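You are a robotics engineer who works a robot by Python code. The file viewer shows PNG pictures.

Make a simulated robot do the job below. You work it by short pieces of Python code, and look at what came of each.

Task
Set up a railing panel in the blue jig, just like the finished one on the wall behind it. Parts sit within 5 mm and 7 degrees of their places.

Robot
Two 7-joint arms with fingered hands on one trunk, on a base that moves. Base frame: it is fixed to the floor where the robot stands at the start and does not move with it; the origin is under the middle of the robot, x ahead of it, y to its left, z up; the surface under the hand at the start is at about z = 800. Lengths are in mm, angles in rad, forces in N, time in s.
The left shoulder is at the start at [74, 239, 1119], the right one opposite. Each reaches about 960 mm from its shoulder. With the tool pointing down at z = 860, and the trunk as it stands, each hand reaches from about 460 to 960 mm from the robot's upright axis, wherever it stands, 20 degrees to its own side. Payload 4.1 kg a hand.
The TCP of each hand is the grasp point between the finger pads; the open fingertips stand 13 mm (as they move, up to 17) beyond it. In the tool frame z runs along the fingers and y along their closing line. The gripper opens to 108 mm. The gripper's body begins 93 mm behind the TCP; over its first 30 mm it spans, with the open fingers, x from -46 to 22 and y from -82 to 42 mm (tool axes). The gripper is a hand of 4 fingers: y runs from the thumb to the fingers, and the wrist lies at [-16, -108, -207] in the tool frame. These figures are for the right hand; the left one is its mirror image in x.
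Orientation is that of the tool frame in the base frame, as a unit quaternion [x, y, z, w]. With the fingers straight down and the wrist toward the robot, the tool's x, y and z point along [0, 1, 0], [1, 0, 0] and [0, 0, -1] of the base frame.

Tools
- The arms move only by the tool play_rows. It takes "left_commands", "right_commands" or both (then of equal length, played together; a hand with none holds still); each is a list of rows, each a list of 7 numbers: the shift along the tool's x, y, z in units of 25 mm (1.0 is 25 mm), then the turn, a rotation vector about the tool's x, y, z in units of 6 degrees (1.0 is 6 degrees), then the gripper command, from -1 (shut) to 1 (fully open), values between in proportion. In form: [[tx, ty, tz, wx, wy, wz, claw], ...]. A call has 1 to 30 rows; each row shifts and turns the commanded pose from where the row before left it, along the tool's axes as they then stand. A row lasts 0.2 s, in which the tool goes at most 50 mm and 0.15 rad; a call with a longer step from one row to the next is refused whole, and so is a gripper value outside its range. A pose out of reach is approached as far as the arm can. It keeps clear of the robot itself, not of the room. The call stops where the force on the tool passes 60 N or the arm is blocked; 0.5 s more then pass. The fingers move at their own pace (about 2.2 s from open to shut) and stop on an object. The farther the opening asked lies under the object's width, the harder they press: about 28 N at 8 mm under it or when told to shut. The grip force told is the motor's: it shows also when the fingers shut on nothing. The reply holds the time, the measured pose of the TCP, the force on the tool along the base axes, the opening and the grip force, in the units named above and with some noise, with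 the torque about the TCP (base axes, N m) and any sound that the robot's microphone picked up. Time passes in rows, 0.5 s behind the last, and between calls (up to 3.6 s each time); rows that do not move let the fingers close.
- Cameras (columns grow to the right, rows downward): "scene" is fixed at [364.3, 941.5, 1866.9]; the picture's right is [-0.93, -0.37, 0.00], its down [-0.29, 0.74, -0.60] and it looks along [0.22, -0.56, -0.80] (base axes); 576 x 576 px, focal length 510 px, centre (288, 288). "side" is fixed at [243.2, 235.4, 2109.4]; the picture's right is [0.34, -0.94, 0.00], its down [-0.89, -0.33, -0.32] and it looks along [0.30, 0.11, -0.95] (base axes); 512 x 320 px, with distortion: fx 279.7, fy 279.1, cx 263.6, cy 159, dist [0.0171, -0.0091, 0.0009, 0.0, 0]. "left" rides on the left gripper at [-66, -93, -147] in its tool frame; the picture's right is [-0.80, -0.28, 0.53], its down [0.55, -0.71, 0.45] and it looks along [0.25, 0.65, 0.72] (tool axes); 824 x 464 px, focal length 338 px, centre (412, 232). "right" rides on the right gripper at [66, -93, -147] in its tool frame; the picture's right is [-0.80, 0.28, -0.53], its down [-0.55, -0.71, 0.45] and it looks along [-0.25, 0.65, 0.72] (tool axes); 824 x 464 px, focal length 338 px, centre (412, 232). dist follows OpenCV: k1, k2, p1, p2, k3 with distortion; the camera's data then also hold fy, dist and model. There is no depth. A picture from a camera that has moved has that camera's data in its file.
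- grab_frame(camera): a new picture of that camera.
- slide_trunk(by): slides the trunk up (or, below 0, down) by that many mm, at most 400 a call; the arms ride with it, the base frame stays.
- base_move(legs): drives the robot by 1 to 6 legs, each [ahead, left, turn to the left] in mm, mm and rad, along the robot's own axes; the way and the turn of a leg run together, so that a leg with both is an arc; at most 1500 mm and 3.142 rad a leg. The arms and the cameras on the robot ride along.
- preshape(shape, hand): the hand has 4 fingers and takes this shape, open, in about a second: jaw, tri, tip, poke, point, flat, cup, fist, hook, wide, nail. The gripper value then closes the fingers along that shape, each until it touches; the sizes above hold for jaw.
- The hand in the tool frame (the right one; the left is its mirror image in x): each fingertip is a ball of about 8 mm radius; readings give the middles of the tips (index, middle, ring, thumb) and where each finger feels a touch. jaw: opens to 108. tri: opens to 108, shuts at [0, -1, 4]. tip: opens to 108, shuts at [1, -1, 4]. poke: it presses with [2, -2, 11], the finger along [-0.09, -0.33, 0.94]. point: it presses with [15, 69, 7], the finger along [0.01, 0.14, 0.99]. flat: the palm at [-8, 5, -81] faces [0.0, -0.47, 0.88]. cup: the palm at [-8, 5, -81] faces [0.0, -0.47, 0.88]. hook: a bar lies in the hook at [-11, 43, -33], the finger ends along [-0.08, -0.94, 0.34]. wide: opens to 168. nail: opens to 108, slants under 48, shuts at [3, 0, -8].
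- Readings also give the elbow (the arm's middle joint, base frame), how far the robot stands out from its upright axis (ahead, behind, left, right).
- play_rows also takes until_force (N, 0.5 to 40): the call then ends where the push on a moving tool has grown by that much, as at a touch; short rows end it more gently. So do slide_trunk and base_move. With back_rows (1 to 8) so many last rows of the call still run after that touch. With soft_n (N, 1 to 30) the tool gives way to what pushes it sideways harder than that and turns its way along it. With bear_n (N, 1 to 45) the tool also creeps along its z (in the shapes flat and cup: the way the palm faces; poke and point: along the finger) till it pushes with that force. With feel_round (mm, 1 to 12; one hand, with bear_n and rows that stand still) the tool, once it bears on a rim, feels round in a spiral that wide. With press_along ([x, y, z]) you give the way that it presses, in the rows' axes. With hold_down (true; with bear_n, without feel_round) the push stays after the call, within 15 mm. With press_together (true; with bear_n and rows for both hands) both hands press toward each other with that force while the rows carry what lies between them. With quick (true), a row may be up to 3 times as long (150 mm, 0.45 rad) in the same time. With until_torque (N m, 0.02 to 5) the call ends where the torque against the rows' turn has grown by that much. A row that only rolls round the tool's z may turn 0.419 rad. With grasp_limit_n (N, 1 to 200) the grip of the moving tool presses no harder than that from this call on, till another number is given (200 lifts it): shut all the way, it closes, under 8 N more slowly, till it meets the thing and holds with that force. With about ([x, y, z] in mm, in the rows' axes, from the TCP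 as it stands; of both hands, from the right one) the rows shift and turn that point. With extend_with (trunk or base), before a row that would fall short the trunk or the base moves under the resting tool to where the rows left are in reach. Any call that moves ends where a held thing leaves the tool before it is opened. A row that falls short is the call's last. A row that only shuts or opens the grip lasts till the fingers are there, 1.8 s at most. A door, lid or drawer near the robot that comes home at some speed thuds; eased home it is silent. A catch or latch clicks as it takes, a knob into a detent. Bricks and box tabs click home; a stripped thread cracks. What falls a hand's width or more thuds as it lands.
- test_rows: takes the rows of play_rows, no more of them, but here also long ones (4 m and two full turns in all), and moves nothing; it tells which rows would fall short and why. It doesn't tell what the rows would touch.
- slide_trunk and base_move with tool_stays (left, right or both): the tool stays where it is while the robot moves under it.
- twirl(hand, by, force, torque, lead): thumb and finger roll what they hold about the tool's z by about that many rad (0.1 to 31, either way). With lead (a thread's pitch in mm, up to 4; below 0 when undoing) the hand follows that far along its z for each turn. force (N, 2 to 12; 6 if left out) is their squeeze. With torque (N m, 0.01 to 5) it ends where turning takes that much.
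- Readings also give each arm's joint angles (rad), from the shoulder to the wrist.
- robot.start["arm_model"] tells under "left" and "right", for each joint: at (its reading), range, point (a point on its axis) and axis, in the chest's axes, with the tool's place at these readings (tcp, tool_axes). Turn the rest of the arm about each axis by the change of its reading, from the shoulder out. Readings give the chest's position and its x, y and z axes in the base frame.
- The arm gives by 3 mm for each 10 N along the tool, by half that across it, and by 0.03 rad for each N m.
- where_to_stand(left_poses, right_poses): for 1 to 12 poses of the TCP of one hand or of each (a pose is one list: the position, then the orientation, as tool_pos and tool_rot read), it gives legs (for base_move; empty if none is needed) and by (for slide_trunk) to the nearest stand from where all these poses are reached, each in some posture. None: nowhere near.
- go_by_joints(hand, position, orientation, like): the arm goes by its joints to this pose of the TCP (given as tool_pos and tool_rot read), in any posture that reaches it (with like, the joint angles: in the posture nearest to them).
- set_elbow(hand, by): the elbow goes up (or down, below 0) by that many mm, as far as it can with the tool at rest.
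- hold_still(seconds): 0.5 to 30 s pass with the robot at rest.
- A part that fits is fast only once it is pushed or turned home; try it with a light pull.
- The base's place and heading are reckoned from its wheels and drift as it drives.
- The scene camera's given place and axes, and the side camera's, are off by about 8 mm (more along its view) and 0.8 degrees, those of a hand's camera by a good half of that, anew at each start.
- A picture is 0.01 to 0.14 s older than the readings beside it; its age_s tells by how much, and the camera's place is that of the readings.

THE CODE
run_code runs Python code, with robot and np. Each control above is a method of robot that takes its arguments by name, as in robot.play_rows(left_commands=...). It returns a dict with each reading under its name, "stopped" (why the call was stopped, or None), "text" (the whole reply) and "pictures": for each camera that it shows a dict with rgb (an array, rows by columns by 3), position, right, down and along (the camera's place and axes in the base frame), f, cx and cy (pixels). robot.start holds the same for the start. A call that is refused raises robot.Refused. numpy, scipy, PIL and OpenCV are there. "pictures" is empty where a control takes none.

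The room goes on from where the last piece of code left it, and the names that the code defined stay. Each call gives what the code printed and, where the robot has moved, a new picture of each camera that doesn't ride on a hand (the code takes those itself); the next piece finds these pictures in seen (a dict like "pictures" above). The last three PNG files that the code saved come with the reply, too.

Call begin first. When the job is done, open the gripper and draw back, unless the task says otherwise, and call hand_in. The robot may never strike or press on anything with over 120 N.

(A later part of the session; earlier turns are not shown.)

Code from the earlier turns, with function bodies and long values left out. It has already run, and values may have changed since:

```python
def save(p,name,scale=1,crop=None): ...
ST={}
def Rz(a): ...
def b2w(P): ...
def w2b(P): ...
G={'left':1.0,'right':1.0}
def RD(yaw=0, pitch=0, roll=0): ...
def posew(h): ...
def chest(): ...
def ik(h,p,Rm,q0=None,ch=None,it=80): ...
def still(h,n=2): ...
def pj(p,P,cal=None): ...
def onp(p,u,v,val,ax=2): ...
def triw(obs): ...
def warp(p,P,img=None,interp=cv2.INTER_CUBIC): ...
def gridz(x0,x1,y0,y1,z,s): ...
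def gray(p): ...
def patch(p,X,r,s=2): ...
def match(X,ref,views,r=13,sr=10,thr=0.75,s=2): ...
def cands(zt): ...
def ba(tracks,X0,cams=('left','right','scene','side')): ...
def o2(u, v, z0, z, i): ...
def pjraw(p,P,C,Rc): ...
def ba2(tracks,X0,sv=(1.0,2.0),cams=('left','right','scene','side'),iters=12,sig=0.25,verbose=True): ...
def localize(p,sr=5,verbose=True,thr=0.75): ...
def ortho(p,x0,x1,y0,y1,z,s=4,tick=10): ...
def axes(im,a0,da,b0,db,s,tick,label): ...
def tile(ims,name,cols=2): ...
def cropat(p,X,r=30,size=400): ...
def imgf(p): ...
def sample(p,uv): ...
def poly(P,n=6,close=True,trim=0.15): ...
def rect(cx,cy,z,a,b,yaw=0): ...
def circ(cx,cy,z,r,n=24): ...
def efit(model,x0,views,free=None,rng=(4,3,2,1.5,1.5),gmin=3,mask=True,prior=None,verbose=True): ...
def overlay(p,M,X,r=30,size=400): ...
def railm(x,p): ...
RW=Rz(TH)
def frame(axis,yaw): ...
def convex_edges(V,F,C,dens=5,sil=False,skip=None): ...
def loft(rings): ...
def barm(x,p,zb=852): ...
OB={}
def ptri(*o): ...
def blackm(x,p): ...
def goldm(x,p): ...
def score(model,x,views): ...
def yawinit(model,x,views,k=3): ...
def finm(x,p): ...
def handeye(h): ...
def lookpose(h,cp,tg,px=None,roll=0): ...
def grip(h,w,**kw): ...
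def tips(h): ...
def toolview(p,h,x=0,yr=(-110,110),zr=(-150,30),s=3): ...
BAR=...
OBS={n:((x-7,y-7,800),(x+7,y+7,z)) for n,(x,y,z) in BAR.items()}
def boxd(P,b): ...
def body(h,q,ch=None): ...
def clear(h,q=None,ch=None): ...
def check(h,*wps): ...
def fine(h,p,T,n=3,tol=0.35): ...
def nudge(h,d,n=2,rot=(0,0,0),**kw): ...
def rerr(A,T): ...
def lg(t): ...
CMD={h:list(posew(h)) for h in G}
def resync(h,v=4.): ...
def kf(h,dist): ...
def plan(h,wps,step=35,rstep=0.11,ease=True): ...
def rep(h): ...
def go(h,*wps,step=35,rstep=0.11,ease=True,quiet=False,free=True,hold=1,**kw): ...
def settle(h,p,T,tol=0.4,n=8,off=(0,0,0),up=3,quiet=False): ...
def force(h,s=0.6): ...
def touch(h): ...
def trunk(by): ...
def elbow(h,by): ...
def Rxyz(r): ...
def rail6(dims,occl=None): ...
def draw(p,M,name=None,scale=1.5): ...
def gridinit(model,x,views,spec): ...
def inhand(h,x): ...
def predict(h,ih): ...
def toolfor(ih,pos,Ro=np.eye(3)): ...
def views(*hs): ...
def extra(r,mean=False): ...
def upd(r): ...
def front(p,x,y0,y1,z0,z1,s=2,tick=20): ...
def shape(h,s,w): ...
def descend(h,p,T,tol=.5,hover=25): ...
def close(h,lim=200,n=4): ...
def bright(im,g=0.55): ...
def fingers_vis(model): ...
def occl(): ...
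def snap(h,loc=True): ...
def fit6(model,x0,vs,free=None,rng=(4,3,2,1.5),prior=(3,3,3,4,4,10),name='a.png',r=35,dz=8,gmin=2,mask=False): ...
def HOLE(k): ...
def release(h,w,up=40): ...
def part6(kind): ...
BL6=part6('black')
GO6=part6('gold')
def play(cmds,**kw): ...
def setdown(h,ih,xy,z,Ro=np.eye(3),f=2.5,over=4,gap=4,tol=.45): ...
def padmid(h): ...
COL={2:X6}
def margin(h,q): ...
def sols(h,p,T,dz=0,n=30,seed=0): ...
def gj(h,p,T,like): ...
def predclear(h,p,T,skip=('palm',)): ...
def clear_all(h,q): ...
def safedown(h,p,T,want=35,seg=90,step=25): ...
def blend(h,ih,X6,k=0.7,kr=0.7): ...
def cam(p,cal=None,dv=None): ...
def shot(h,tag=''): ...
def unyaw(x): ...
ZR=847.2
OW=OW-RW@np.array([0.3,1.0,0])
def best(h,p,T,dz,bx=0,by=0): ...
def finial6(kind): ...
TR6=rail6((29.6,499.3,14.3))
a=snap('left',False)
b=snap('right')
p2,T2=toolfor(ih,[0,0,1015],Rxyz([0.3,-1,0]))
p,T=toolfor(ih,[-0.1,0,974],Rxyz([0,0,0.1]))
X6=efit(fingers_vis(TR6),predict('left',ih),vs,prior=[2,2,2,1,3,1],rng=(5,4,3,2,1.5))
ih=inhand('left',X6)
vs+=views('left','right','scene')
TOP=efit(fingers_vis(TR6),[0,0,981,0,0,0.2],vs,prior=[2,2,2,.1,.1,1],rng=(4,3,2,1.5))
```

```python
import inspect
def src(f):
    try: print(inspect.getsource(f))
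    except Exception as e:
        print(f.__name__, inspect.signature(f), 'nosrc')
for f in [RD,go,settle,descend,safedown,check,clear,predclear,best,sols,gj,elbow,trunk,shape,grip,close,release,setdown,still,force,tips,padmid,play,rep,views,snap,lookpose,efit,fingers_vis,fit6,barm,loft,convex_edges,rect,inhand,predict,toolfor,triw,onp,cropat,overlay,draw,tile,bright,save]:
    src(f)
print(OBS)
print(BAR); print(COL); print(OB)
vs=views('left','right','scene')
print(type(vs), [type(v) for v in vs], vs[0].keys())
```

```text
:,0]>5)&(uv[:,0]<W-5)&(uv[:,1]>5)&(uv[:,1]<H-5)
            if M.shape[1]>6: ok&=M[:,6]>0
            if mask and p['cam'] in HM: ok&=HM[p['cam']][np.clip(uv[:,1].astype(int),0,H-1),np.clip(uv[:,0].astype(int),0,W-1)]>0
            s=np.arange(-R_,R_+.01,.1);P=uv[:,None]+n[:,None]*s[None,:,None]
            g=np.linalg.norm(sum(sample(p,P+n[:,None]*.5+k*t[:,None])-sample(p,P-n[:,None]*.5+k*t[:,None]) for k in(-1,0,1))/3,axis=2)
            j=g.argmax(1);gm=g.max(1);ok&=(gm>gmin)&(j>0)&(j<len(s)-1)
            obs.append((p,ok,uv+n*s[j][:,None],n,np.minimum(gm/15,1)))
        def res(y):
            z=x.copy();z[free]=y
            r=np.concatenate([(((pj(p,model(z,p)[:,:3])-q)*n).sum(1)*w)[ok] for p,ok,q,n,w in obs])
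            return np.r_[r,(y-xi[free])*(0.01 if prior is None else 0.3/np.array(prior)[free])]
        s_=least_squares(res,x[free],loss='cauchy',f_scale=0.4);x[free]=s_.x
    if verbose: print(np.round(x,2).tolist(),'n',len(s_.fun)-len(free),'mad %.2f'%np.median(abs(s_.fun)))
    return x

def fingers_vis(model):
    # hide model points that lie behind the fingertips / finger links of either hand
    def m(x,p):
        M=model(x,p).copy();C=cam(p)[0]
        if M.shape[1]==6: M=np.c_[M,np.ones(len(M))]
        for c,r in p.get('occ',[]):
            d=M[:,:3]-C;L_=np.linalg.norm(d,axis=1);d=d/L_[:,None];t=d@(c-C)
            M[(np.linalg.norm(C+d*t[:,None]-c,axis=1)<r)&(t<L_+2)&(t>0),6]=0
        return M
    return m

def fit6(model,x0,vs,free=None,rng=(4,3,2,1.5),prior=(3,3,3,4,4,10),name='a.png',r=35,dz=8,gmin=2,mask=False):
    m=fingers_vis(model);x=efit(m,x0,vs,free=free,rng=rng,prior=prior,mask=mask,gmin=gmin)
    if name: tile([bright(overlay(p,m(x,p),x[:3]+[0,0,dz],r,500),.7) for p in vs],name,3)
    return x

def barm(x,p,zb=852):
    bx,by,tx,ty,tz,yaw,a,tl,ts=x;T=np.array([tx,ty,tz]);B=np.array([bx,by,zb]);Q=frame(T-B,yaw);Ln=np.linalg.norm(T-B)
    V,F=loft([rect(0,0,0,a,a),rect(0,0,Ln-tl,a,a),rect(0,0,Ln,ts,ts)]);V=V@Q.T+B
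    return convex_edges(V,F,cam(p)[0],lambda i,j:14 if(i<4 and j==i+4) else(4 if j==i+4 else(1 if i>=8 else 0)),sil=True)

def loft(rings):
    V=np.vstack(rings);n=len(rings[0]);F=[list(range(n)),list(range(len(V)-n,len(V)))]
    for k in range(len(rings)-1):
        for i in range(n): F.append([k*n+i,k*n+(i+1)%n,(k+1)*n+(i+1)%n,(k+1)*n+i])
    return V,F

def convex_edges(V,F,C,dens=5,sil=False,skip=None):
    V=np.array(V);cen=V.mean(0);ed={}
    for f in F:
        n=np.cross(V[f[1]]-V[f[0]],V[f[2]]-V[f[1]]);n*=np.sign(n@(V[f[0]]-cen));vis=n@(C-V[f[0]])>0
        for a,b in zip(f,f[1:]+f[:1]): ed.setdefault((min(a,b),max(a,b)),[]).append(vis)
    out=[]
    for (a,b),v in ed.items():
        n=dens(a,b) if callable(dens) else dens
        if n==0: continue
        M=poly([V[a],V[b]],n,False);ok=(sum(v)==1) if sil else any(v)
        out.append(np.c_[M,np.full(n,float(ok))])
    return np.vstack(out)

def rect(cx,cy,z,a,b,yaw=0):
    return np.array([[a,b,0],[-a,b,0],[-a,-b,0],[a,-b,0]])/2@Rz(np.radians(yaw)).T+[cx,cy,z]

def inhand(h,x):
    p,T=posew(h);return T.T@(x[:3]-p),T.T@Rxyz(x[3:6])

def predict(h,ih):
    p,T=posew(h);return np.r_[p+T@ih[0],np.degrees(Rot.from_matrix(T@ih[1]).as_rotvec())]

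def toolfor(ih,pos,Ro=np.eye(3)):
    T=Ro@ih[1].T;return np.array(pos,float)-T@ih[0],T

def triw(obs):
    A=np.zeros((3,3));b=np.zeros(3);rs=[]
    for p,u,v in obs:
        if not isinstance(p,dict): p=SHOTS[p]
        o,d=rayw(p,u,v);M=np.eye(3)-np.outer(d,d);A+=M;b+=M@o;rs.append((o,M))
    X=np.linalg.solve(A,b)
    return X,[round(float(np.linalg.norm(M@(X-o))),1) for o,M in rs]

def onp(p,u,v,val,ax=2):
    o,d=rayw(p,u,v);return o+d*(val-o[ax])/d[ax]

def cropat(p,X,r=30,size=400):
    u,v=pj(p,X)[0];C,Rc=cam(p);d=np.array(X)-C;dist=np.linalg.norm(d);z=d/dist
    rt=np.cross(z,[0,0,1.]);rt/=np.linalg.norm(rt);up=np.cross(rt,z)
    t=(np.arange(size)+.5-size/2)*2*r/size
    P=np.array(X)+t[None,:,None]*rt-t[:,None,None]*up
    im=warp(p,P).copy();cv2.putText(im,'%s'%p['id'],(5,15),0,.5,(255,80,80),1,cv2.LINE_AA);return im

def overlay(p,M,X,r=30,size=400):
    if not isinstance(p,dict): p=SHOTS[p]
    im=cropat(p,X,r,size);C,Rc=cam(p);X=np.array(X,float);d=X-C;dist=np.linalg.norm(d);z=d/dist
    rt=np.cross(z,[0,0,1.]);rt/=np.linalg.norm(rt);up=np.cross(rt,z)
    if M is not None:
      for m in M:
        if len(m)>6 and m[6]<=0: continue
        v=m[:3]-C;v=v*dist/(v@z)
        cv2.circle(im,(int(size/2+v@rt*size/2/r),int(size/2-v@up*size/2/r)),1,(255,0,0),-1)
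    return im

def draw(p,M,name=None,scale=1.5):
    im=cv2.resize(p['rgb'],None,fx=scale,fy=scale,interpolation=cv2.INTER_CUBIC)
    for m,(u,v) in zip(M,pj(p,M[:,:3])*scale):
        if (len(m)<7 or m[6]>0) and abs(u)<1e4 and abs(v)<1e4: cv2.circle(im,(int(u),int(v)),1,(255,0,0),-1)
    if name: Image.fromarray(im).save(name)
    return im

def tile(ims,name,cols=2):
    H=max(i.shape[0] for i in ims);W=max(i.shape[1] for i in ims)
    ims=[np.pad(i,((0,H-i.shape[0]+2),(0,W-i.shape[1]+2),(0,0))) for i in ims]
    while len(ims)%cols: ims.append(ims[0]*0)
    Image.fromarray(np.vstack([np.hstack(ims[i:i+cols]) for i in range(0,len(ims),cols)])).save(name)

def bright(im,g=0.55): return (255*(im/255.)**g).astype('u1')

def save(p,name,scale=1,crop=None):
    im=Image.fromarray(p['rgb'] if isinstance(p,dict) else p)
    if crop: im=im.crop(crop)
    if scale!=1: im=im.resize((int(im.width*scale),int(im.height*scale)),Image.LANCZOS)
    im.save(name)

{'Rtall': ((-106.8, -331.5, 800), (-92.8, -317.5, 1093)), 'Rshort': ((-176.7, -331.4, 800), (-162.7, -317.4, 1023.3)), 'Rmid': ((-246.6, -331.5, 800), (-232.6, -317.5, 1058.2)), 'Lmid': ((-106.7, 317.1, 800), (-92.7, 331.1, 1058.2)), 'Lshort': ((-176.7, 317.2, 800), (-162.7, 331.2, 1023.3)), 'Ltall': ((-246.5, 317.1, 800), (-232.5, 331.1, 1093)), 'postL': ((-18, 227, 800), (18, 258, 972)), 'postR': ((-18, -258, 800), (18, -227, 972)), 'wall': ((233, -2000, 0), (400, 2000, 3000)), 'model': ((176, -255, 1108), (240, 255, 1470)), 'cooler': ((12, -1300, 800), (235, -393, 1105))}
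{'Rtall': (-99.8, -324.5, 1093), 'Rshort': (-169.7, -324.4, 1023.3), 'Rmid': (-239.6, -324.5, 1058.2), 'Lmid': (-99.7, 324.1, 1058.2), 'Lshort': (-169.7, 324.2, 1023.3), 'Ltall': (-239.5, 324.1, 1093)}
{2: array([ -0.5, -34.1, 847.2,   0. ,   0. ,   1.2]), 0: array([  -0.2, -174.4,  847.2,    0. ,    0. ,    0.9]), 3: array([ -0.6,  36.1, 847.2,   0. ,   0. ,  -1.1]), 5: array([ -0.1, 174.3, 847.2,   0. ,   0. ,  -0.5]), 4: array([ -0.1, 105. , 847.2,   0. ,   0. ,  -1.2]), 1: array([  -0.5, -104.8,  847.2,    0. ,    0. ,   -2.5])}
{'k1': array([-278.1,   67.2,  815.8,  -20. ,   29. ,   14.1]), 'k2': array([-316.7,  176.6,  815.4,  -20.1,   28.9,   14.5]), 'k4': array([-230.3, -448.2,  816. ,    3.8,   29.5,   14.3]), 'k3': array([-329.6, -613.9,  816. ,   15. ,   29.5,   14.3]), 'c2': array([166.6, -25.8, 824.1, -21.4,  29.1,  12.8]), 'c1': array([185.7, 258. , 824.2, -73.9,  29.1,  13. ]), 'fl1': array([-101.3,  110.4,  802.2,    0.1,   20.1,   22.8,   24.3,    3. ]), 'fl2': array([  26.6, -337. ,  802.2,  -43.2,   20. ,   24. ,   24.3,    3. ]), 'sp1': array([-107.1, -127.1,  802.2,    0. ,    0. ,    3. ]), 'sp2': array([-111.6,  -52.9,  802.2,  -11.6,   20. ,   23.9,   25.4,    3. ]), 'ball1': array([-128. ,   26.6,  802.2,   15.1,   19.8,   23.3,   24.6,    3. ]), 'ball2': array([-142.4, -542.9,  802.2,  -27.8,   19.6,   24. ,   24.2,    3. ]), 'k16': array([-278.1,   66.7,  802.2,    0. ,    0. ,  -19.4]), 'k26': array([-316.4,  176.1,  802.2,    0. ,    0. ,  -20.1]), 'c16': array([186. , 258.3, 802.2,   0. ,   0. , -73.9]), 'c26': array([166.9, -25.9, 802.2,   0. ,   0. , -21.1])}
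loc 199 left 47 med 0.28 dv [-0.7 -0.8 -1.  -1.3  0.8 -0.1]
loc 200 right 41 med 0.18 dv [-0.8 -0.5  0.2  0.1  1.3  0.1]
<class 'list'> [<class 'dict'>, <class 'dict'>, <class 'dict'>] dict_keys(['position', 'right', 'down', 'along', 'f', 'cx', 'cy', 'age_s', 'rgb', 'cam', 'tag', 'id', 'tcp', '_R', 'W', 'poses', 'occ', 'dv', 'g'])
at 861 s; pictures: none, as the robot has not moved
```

```python
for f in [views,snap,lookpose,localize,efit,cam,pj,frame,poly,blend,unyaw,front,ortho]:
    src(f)
save(vs[2],'a.png',1.6);save(vs[0],'b.png');save(vs[1],'c.png')
```

```text
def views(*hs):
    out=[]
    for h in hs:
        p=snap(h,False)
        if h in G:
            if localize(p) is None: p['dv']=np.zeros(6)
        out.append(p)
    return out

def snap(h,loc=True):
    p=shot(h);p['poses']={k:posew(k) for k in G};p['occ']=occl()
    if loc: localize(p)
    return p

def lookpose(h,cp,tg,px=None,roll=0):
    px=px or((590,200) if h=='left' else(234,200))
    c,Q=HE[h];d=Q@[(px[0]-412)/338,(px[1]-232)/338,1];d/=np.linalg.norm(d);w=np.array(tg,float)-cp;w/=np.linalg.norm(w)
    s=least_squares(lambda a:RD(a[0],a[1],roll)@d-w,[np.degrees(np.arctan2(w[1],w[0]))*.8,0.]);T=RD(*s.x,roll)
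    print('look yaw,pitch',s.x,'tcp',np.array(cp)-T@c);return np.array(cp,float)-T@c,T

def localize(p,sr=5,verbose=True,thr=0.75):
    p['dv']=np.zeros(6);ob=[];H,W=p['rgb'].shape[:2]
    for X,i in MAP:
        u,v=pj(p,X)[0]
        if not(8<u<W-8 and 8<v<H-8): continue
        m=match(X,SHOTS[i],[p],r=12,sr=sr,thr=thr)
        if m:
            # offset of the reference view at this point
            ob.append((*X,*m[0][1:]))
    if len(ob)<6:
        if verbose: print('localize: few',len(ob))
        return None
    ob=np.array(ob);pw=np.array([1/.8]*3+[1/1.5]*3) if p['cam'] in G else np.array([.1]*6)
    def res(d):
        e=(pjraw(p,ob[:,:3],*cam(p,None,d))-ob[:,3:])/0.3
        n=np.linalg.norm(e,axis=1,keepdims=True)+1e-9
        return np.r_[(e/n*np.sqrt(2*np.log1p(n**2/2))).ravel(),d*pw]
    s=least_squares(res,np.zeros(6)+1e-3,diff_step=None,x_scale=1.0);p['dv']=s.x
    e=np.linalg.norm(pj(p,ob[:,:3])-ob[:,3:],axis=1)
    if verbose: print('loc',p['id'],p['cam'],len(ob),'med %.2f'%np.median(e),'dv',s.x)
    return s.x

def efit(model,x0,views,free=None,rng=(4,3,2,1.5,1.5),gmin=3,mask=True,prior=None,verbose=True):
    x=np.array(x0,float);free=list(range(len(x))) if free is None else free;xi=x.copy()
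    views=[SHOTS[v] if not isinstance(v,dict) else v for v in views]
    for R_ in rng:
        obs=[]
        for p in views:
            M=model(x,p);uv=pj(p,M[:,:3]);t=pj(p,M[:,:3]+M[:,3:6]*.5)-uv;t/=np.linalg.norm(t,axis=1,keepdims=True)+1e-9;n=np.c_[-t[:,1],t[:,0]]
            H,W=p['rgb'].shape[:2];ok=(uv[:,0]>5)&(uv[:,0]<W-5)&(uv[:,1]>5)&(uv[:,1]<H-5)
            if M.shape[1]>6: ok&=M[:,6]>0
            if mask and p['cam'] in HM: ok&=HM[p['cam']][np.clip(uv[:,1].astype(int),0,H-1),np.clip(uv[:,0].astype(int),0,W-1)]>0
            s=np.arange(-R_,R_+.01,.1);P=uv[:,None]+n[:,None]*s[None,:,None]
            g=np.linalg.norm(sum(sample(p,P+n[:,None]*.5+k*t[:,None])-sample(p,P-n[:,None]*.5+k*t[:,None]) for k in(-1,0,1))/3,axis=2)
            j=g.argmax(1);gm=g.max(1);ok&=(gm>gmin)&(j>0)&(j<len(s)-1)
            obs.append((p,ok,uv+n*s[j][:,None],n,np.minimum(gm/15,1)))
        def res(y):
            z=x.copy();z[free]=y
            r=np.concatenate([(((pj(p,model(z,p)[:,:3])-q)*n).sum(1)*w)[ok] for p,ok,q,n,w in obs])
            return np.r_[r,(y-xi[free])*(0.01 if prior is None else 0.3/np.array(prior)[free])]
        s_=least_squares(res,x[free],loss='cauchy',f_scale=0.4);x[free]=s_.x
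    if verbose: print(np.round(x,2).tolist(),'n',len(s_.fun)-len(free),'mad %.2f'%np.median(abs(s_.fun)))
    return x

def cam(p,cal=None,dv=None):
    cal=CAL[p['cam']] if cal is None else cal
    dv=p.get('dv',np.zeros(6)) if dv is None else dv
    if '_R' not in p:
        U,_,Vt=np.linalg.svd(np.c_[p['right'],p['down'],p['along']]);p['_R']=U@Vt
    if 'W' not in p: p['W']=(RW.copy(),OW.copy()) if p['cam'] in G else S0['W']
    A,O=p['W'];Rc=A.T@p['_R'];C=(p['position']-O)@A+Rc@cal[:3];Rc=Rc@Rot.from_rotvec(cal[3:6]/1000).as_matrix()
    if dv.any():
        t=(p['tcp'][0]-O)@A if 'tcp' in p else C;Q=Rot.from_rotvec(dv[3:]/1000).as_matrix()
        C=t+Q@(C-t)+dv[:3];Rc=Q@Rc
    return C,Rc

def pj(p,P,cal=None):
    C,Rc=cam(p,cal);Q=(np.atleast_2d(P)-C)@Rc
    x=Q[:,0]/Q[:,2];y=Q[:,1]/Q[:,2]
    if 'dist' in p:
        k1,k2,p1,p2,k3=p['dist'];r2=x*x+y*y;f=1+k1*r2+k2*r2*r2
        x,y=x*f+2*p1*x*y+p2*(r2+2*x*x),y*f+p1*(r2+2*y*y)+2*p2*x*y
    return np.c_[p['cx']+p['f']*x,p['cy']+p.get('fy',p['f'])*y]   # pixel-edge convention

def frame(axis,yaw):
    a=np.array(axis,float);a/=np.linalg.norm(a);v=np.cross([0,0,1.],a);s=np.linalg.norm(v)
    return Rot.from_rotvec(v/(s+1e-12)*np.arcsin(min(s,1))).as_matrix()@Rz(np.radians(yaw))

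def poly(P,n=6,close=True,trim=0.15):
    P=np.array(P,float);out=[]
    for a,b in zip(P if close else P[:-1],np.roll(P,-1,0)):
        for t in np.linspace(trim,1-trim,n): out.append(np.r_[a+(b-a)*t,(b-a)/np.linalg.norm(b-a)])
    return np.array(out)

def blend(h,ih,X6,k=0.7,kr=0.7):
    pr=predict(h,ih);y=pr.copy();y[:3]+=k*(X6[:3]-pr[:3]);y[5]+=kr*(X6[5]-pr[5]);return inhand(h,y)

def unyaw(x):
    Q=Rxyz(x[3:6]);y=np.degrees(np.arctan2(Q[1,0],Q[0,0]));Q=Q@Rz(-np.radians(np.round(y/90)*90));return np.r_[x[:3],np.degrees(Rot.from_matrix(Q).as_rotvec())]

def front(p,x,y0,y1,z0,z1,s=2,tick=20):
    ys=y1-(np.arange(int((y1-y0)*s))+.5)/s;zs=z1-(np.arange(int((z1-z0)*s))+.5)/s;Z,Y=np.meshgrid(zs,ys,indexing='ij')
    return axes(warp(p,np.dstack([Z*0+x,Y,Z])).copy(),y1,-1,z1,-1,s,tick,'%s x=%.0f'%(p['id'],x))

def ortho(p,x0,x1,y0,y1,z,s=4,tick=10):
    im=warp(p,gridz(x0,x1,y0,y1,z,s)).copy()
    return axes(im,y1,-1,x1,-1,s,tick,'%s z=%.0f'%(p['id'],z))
at 861 s; pictures: a.png, b.png, c.png
```

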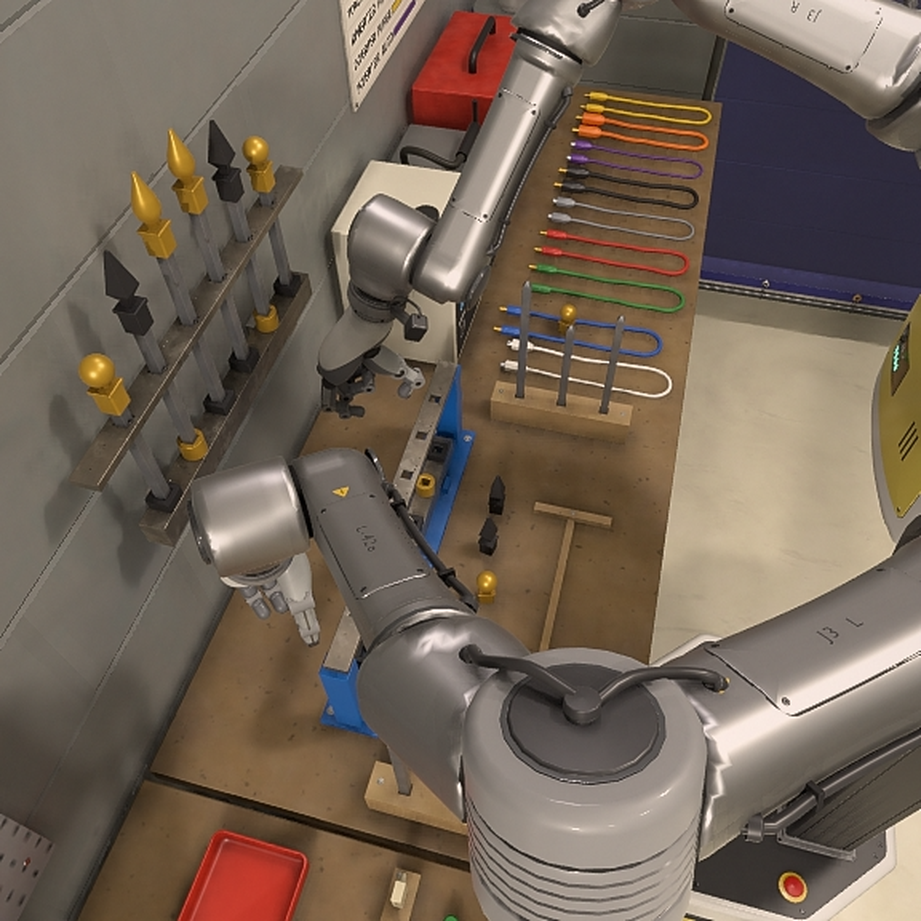

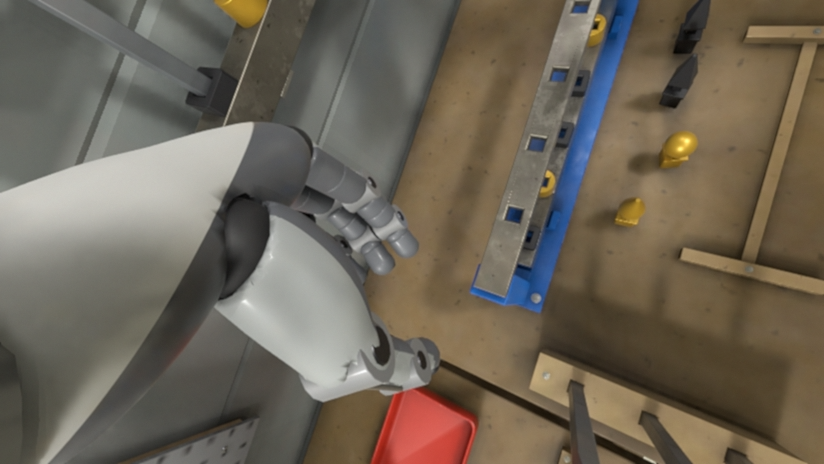

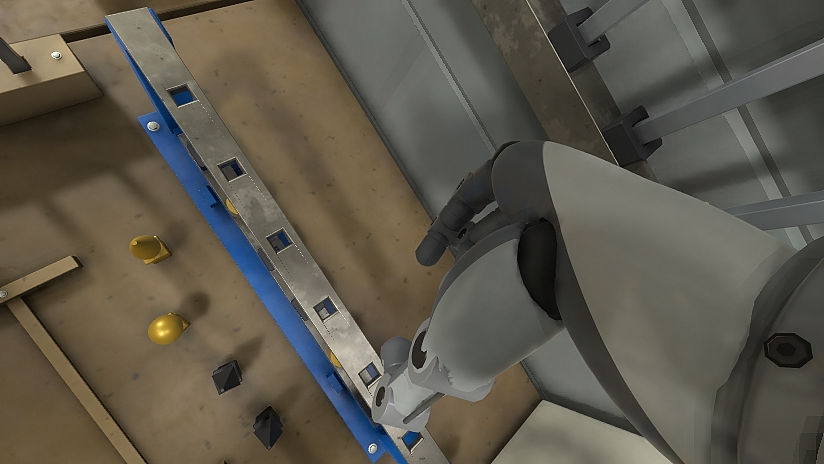

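```python
OBS['toprail']=((-17,-258,970),(17,258,981))
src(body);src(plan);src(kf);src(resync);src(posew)
print(ST['right_joint angles'],ST['left_joint angles'],chest()[0])
T0=RD(0,0)
check('right',([-100,-200,1150],T0),([-100,-324.5,1150],T0))
for p in ([-100,-324.5,1070],[-100,-324.5,1260],[0,-35,1260],[0,-35,1070],[-240,-324.5,1035],[-240,-324.5,1230],[-170,-324.5,1000],[-170,-324.5,1200],[0,-175,1200],[0,-175,1000]):
    print(p,best('right',p,T0,0))
```

```text
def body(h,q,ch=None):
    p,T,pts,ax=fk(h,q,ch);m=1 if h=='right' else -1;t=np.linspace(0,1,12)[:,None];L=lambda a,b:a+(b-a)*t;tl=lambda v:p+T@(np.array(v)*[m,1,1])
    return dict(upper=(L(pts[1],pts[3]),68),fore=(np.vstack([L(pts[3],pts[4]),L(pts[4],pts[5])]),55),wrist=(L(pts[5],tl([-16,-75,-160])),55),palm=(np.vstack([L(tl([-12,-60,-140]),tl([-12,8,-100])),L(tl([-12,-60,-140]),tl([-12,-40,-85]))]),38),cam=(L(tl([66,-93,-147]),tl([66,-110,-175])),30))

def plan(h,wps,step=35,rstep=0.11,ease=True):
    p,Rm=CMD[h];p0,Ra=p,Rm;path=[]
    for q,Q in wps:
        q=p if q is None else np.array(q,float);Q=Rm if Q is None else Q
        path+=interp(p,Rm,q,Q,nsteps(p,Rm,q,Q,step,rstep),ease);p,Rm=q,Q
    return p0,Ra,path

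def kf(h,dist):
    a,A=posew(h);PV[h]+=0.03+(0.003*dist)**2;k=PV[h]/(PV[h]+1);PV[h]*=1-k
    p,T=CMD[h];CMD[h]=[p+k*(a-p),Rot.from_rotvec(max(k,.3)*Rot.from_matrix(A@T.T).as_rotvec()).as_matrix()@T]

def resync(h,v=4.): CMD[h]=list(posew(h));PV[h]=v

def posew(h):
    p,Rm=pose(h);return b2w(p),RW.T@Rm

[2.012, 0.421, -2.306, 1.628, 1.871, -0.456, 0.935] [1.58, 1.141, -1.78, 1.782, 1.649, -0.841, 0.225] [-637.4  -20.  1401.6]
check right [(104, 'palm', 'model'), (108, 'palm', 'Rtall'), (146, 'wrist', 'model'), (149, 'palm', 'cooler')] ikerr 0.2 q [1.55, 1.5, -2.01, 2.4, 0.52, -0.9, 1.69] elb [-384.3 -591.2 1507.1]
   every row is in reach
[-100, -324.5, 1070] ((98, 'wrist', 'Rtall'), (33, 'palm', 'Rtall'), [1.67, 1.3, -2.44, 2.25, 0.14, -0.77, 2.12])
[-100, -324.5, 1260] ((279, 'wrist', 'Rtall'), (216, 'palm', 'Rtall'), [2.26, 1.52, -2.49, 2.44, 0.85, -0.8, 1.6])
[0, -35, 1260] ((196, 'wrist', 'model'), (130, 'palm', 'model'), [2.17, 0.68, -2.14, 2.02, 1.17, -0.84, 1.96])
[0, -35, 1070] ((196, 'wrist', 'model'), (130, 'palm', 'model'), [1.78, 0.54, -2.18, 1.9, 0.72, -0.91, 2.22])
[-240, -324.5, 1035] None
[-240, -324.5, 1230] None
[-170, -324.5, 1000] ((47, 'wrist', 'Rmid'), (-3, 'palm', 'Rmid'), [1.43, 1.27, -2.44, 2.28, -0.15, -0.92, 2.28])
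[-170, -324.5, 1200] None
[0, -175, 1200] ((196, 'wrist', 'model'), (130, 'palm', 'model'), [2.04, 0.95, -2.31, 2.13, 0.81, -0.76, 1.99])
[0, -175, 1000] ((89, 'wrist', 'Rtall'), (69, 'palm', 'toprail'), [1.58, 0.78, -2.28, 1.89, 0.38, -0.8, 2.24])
at 861 s; pictures: scene, side
```

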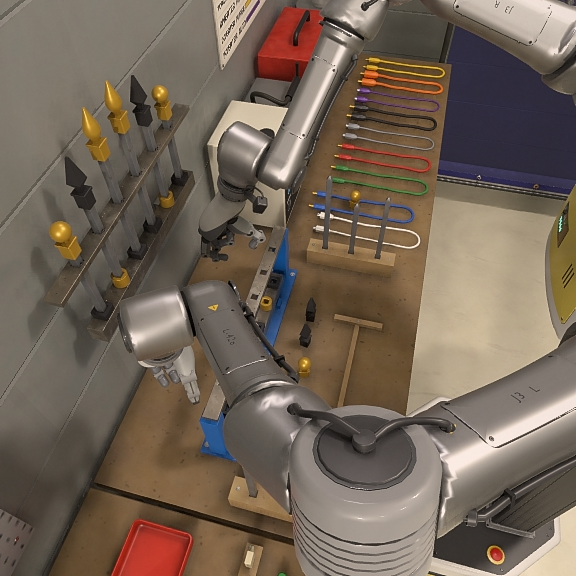

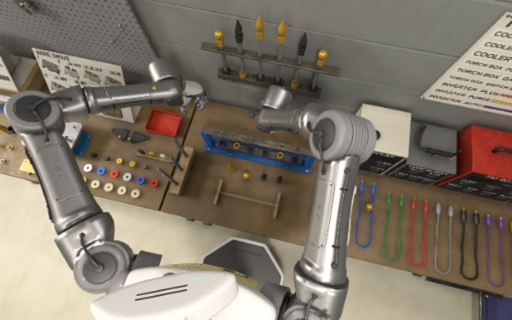

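```python
import types
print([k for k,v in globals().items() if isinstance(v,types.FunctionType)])
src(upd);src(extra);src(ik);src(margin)
for bx,dz in ((-60,0),(-110,0),(-110,-60),(-150,0)):
  print(bx,dz)
  for p in ([0,-35,1260],[0,-35,1070],[-240,-324.5,1035],[-240,-324.5,1130],[-170,-324.5,1000],[-170,-324.5,1200],[0,-175,1000]):
    print('  ',p,best('right',p,T0,dz,bx))
```

```text
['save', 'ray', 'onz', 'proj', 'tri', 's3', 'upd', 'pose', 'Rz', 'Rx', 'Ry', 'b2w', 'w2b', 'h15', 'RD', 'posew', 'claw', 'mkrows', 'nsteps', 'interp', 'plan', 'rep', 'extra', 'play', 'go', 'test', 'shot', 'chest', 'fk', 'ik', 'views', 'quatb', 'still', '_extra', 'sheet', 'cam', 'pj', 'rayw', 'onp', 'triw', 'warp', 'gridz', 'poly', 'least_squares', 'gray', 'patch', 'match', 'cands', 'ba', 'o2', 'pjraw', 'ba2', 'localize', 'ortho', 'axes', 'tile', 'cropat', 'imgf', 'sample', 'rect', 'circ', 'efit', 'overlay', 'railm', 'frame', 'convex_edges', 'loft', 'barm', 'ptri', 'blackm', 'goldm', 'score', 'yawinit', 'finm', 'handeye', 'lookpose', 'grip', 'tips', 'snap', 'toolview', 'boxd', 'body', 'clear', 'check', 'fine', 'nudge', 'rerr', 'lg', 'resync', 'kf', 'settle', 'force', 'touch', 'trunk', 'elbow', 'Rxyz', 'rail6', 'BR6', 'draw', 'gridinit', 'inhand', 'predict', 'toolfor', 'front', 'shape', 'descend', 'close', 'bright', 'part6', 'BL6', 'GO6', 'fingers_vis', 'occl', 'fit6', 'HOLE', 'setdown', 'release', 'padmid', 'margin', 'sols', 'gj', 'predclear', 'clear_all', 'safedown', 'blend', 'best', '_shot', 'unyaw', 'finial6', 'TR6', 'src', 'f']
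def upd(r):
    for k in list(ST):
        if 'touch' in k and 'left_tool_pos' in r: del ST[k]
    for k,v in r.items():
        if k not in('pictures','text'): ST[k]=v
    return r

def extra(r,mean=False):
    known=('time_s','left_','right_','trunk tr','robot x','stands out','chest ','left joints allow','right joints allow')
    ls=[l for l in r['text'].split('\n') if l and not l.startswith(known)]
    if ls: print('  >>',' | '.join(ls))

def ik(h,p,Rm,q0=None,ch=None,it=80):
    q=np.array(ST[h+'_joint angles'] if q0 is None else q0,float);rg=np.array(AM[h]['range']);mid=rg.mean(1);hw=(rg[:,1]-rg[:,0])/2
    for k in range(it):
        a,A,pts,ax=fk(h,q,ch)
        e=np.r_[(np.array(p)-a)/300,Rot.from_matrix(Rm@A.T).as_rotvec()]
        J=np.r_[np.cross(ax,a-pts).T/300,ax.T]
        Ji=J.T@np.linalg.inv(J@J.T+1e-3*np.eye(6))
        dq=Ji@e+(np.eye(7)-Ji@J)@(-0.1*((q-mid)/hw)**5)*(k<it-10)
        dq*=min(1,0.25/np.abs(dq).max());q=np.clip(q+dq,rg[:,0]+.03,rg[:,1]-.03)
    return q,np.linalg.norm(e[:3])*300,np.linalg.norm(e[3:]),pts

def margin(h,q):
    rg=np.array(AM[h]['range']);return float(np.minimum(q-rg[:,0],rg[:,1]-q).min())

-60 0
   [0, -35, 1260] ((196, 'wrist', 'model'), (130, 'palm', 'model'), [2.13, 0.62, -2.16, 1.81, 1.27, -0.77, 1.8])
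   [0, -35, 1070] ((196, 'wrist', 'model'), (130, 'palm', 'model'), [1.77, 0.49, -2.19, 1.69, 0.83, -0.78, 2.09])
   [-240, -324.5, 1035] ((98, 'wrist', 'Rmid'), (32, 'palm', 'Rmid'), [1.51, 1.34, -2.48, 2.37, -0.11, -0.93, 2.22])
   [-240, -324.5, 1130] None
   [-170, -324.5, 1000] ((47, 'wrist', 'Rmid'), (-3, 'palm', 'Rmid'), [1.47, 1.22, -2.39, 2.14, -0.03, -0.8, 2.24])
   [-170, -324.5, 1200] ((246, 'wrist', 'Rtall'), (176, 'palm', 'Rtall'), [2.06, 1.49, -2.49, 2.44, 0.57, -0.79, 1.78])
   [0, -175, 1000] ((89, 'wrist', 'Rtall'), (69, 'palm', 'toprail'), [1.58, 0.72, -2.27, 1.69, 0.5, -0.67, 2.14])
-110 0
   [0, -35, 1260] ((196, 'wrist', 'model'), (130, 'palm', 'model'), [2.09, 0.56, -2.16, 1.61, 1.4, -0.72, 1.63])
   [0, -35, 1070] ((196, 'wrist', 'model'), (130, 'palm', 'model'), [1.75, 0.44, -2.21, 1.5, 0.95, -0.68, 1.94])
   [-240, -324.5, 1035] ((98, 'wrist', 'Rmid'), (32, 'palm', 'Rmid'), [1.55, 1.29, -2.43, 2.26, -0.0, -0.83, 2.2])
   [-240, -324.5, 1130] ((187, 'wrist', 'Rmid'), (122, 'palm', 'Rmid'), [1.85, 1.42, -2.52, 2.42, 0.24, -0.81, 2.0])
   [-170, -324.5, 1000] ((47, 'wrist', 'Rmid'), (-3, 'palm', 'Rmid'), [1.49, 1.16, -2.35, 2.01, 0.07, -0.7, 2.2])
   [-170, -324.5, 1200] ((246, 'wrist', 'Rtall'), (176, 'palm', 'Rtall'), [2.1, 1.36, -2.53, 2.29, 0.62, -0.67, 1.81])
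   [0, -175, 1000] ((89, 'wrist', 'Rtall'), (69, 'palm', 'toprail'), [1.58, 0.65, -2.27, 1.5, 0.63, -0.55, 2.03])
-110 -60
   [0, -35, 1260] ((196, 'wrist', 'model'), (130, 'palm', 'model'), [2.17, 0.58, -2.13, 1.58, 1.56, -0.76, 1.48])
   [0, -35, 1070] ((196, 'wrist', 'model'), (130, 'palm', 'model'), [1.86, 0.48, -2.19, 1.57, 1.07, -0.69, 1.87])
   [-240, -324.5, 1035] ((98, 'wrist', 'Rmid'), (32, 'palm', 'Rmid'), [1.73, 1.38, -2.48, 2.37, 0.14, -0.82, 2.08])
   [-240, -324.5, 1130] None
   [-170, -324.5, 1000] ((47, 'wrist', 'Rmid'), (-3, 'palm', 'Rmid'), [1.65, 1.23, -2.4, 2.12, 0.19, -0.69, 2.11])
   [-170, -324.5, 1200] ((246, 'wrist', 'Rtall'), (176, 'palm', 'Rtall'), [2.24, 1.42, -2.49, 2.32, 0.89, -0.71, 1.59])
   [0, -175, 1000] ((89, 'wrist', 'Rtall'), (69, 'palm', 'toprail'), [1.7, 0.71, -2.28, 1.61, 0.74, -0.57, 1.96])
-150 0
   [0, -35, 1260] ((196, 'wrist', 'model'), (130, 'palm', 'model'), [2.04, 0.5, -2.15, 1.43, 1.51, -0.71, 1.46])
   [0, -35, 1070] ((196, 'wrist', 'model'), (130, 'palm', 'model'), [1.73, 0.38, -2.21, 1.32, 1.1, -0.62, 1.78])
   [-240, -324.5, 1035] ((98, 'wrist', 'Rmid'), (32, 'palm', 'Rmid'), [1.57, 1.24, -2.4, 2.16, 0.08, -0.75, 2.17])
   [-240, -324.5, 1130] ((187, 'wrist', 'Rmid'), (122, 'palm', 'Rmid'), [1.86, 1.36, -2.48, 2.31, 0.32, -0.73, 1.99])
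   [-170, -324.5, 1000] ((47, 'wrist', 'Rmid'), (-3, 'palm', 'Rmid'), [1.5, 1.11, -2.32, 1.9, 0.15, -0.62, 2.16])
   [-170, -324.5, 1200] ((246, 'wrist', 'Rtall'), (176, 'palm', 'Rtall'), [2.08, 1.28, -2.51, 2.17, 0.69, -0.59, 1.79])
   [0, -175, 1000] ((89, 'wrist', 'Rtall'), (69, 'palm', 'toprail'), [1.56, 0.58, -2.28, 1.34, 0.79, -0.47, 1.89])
at 861 s; pictures: none, as the robot has not moved
```

```python
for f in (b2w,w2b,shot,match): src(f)
print(np.arctan2(RW[1,0],RW[0,0]),OW,[ (k,v) for k,v in ST.items() if 'robot' in k or 'trunk' in k])
# hands: lift a little first so that they pass well over the rack bars when riding back
go('left',([10,230,1170],None));go('right',([20,-40,1150],None))
print(clear('left'),clear('right'))
```

```text
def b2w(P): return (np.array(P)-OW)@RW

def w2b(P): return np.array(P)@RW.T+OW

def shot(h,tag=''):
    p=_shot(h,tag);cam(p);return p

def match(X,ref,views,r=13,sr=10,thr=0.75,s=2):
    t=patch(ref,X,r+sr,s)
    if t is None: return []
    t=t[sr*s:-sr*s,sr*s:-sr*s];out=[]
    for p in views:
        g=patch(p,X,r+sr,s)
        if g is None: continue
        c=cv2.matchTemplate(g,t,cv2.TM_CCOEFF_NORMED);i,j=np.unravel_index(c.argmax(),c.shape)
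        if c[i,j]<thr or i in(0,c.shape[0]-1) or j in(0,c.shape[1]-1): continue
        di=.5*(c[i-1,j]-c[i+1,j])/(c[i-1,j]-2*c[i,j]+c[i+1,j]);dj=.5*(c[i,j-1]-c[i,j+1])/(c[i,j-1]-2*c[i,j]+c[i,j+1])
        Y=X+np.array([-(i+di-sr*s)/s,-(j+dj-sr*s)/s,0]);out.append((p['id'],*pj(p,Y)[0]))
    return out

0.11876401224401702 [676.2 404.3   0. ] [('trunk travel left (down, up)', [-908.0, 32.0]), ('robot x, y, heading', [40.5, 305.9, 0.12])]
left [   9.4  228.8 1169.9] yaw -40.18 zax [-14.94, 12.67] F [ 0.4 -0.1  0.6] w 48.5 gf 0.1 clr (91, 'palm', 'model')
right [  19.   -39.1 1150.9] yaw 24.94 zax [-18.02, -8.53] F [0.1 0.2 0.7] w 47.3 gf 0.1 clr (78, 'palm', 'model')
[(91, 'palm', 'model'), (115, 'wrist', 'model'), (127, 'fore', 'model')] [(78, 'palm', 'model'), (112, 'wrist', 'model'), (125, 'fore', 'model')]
at 863 s; pictures: scene, side
```

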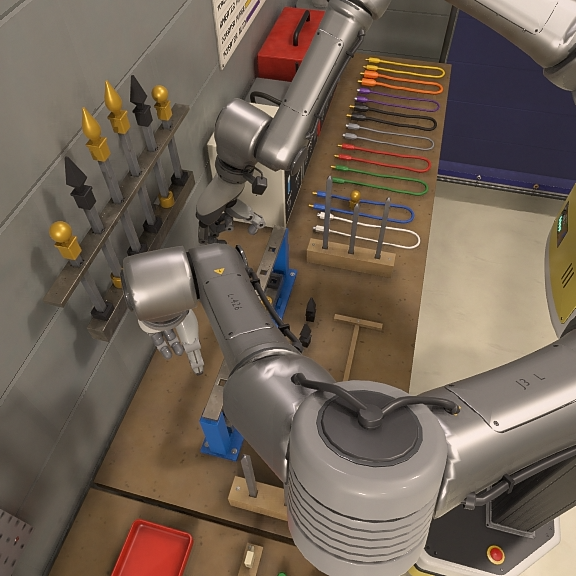

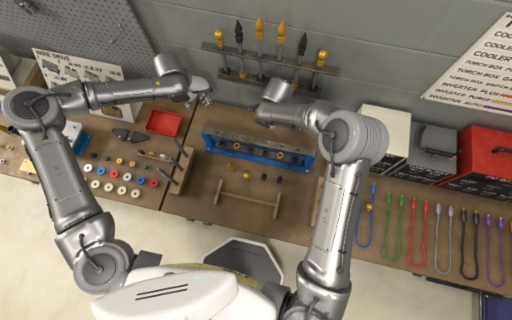

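```python
r=upd(robot.base_move(legs=[[-135,20,0]]));extra(r);print(r['stopped'],ST['robot x, y, heading'])
for h in G: resync(h);rep(h)
print(chest()[0])
# observation poses
pL=lookpose('left',np.array([-70,210,1150.]),[0,-35,900],(580,170))
pR=lookpose('right',np.array([-70,-210,1150.]),[0,35,900],(244,170))
check('left',pL);check('right',pR)
```

```text
None [-97.4, 309.1, 0.113]
left [-126.8  248.5 1170.4] yaw -40.31 zax [-14.71, 12.78] F [ 0.2  0.4 -0.5] w 48.5 gf 0.0 clr (138, 'cam', 'rightcam')
right [-118.3  -19.6 1151. ] yaw 24.81 zax [-17.78, -8.56] F [ 0.4 -0.9 -0.6] w 47.3 gf 0.0 clr (138, 'cam', 'leftcam')
[-777.7    0.5 1401.2]
look yaw,pitch [-56.1   8.5] tcp [  48.8  151.5 1023.1]
look yaw,pitch [56.2  9.3] tcp [  45.6 -151.7 1015.2]
check left [(83, 'palm', 'model'), (83, 'palm', 'toprail'), (117, 'palm', 'Lmid'), (137, 'cam', 'rightcam')] ikerr 0.0 q [1.19, 0.57, -1.18, 0.83, 1.93, -0.73, -0.8] elb [-336.3  340.7 1312.8]
   every row is in reach
check right [(74, 'palm', 'toprail'), (78, 'fore', 'Rtall'), (107, 'wrist', 'Rtall'), (130, 'palm', 'model')] ikerr 0.0 q [1.2, 0.56, -1.23, 0.82, 2.0, -0.7, -0.84] elb [-336.9 -342.7 1314. ]
   every row is in reach
at 865 s; pictures: scene, side
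```

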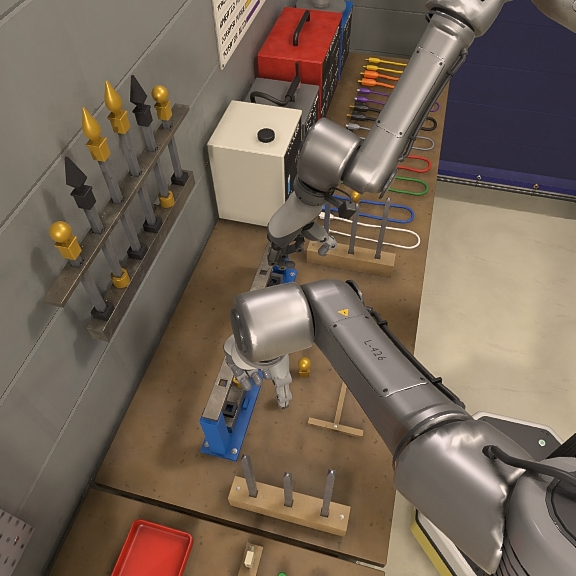

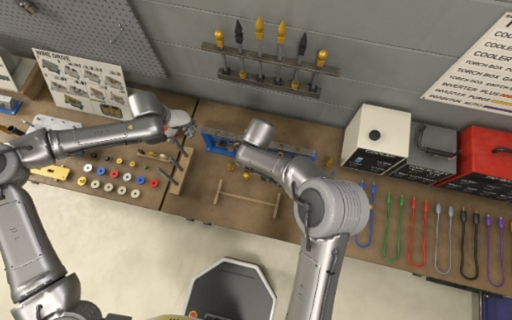

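```python
DV=[]
def coll():
    for h in ('left','right'):
        p=snap(h,False)
        if localize(p,sr=10) is not None: DV.append((b2w(p['tcp'][0]),p['dv'].copy()))
coll()
go('right',([-20,-200,1150],RD(30,-10)),quiet=True);go('left',([-10,210,1150],RD(-35,-10)),quiet=True);coll()
go('right',([-40,-260,1160],RD(10,0)),quiet=True);go('left',([30,190,1100],RD(-50,0)),quiet=True);coll()
def reframe(DV):
    global RW,OW
    A=[];b=[]
    for t,d in DV:
        A+=[[1,0,-t[1]/1000],[0,1,t[0]/1000],[0,0,.5]];b+=[d[0],d[1],.5*d[5]]
    s=np.linalg.lstsq(np.array(A),np.array(b),rcond=None)[0];print('shift',s,'res',np.round(np.array(A)@s-b,1))
    Q=Rz(s[2]/1000);RW=RW@Q.T;OW=OW-RW@np.array([s[0],s[1],0])
    for h in G: resync(h)
reframe(DV)
vs=views('left','right');save(vs[0],'a.png');save(vs[1],'b.png');rep('left');rep('right')
```

```text
loc 202 left 43 med 0.38 dv [-1.3  2.   2.3 -0.2 -0.3  3.3]
loc 203 right 59 med 0.24 dv [-0.8  1.9  0.3  1.4  0.1  4.8]
loc 204 left 39 med 0.16 dv [-1.2  0.4 -0.5 -1.   1.7  2.8]
loc 205 right 53 med 0.15 dv [ 0.5  1.7 -1.1 -0.4 -0.7  5.3]
loc 206 left 31 med 0.21 dv [-0.6  1.8  0.2  0.6  0.8  3.4]
loc 207 right 44 med 0.14 dv [ 0.9  2.2  0.5  0.9 -1.1  3.9]
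shift [-0.3  1.9  3.8] res [ 0.  -0.6  0.3  0.6 -0.5 -0.5  0.1  1.4  0.5 -0.   0.1 -0.7 -0.4  0.1  0.2 -0.2 -0.5 -0.1]
loc 208 left 30 med 0.13 dv [ 0.2  0.   0.2  0.3  0.3 -0.2]
loc 209 right 48 med 0.10 dv [ 0.3  0.7  0.6  0.6 -0.9  0.2]
left [  30.   192.5 1099.8] yaw -49.56 zax [-0.19, -0.18] F [-0.3 -0.6  0.2] w 48.5 gf 0.0 clr (98, 'palm', 'model')
right [ -38.7 -260.5 1161.1] yaw 10.41 zax [0.17, -0.16] F [ 0.  -0.5  0.3] w 47.3 gf 0.0 clr (123, 'palm', 'Rtall')
at 874 s; pictures: scene, side, a.png, b.png
```

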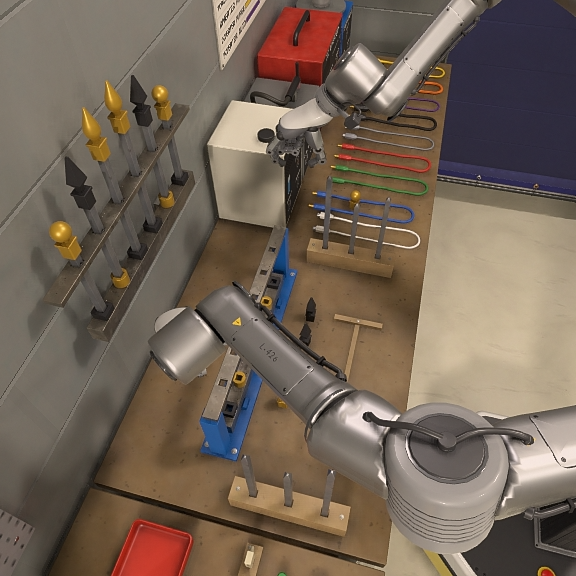

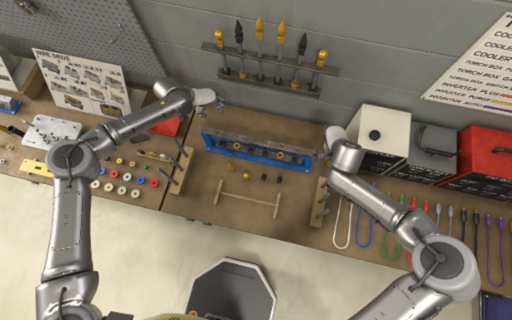

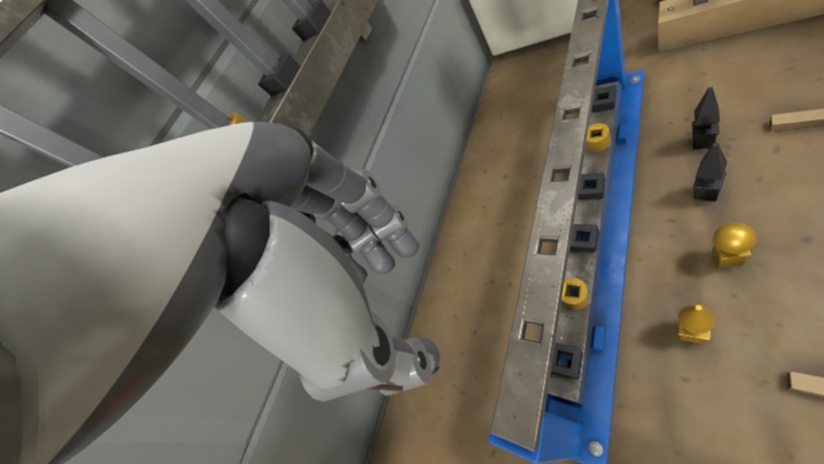

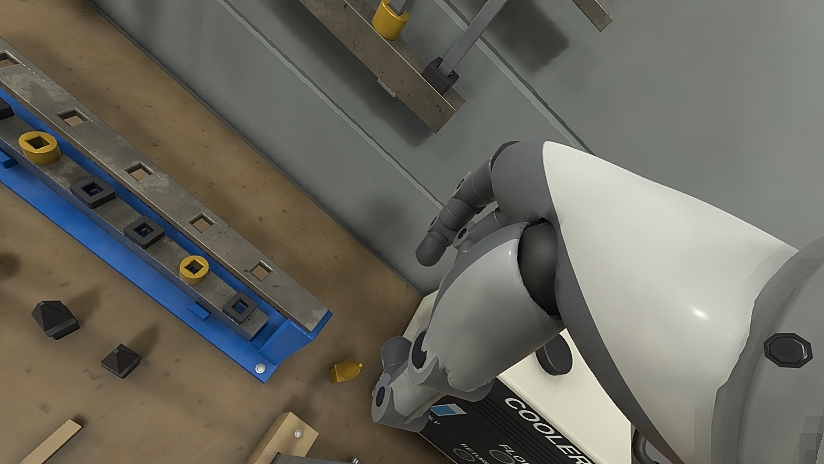

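```python
shape('right','tri',38)
b=np.array(BAR['Rtall'])
check('right',(b+[0,0,45],T0),(b+[0,0,-24],T0))
go('right',(b+[0,0,45],T0));settle('right',b+[0,0,25],T0,tol=.7,n=3)
print(ST['right_fingertips'])
vs=views('right','left')
def BM(x,p): return barm(x,p)
xb=efit(fingers_vis(barm),[b[0],b[1],b[0],b[1],b[2],0,12,10,1.5],vs,free=[0,1,2,3,5],prior=[2,2,2,2,2,4,1,1,1],mask=False)
tile([draw(p,fingers_vis(barm)(xb,p),scale=1.2) for p in vs],'a.png',1)
```

```text
check right [(32, 'palm', 'Rtall'), (95, 'palm', 'Rmid'), (116, 'palm', 'cooler')] ikerr 0.0 q [1.34, 1.22, -1.85, 1.87, 0.62, -0.7, 1.55] elb [-439.9 -532.6 1437.4]
   every row is in reach
right [ -98.  -322.9 1137. ] yaw -0.26 zax [0.18, 0.31] F [-0.6  0.7  0.9] w 37.1 gf 0.1 clr (97, 'palm', 'Rtall')
settle n 3 e [1.5, 0.26, 1.4] right [ -98.3 -324.2 1119.4] yaw 0.31 zax [-0.09, -0.24] F [ 0.4 -0.   0. ] w 37.1 gf 0.0 clr (79, 'palm', 'Rtall')
[[9.4, 26.4, 5.0], [-9.8, 26.8, 4.7], [-26.9, -7.2, -60.8], [-2.4, -27.7, 2.5]]
loc 210 right 30 med 0.13 dv [-0.7 -0.3 -0.2  0.5  0.5  0.1]
loc 211 left 32 med 0.18 dv [-0.7 -0.9  0.7 -0.   0.9 -1. ]
[-99.06, -325.06, -99.52, -324.75, 1093.0, -2.19, 12.0, 10.0, 1.5] n 28 mad 0.07
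at 881 s; pictures: scene, side, a.png
```

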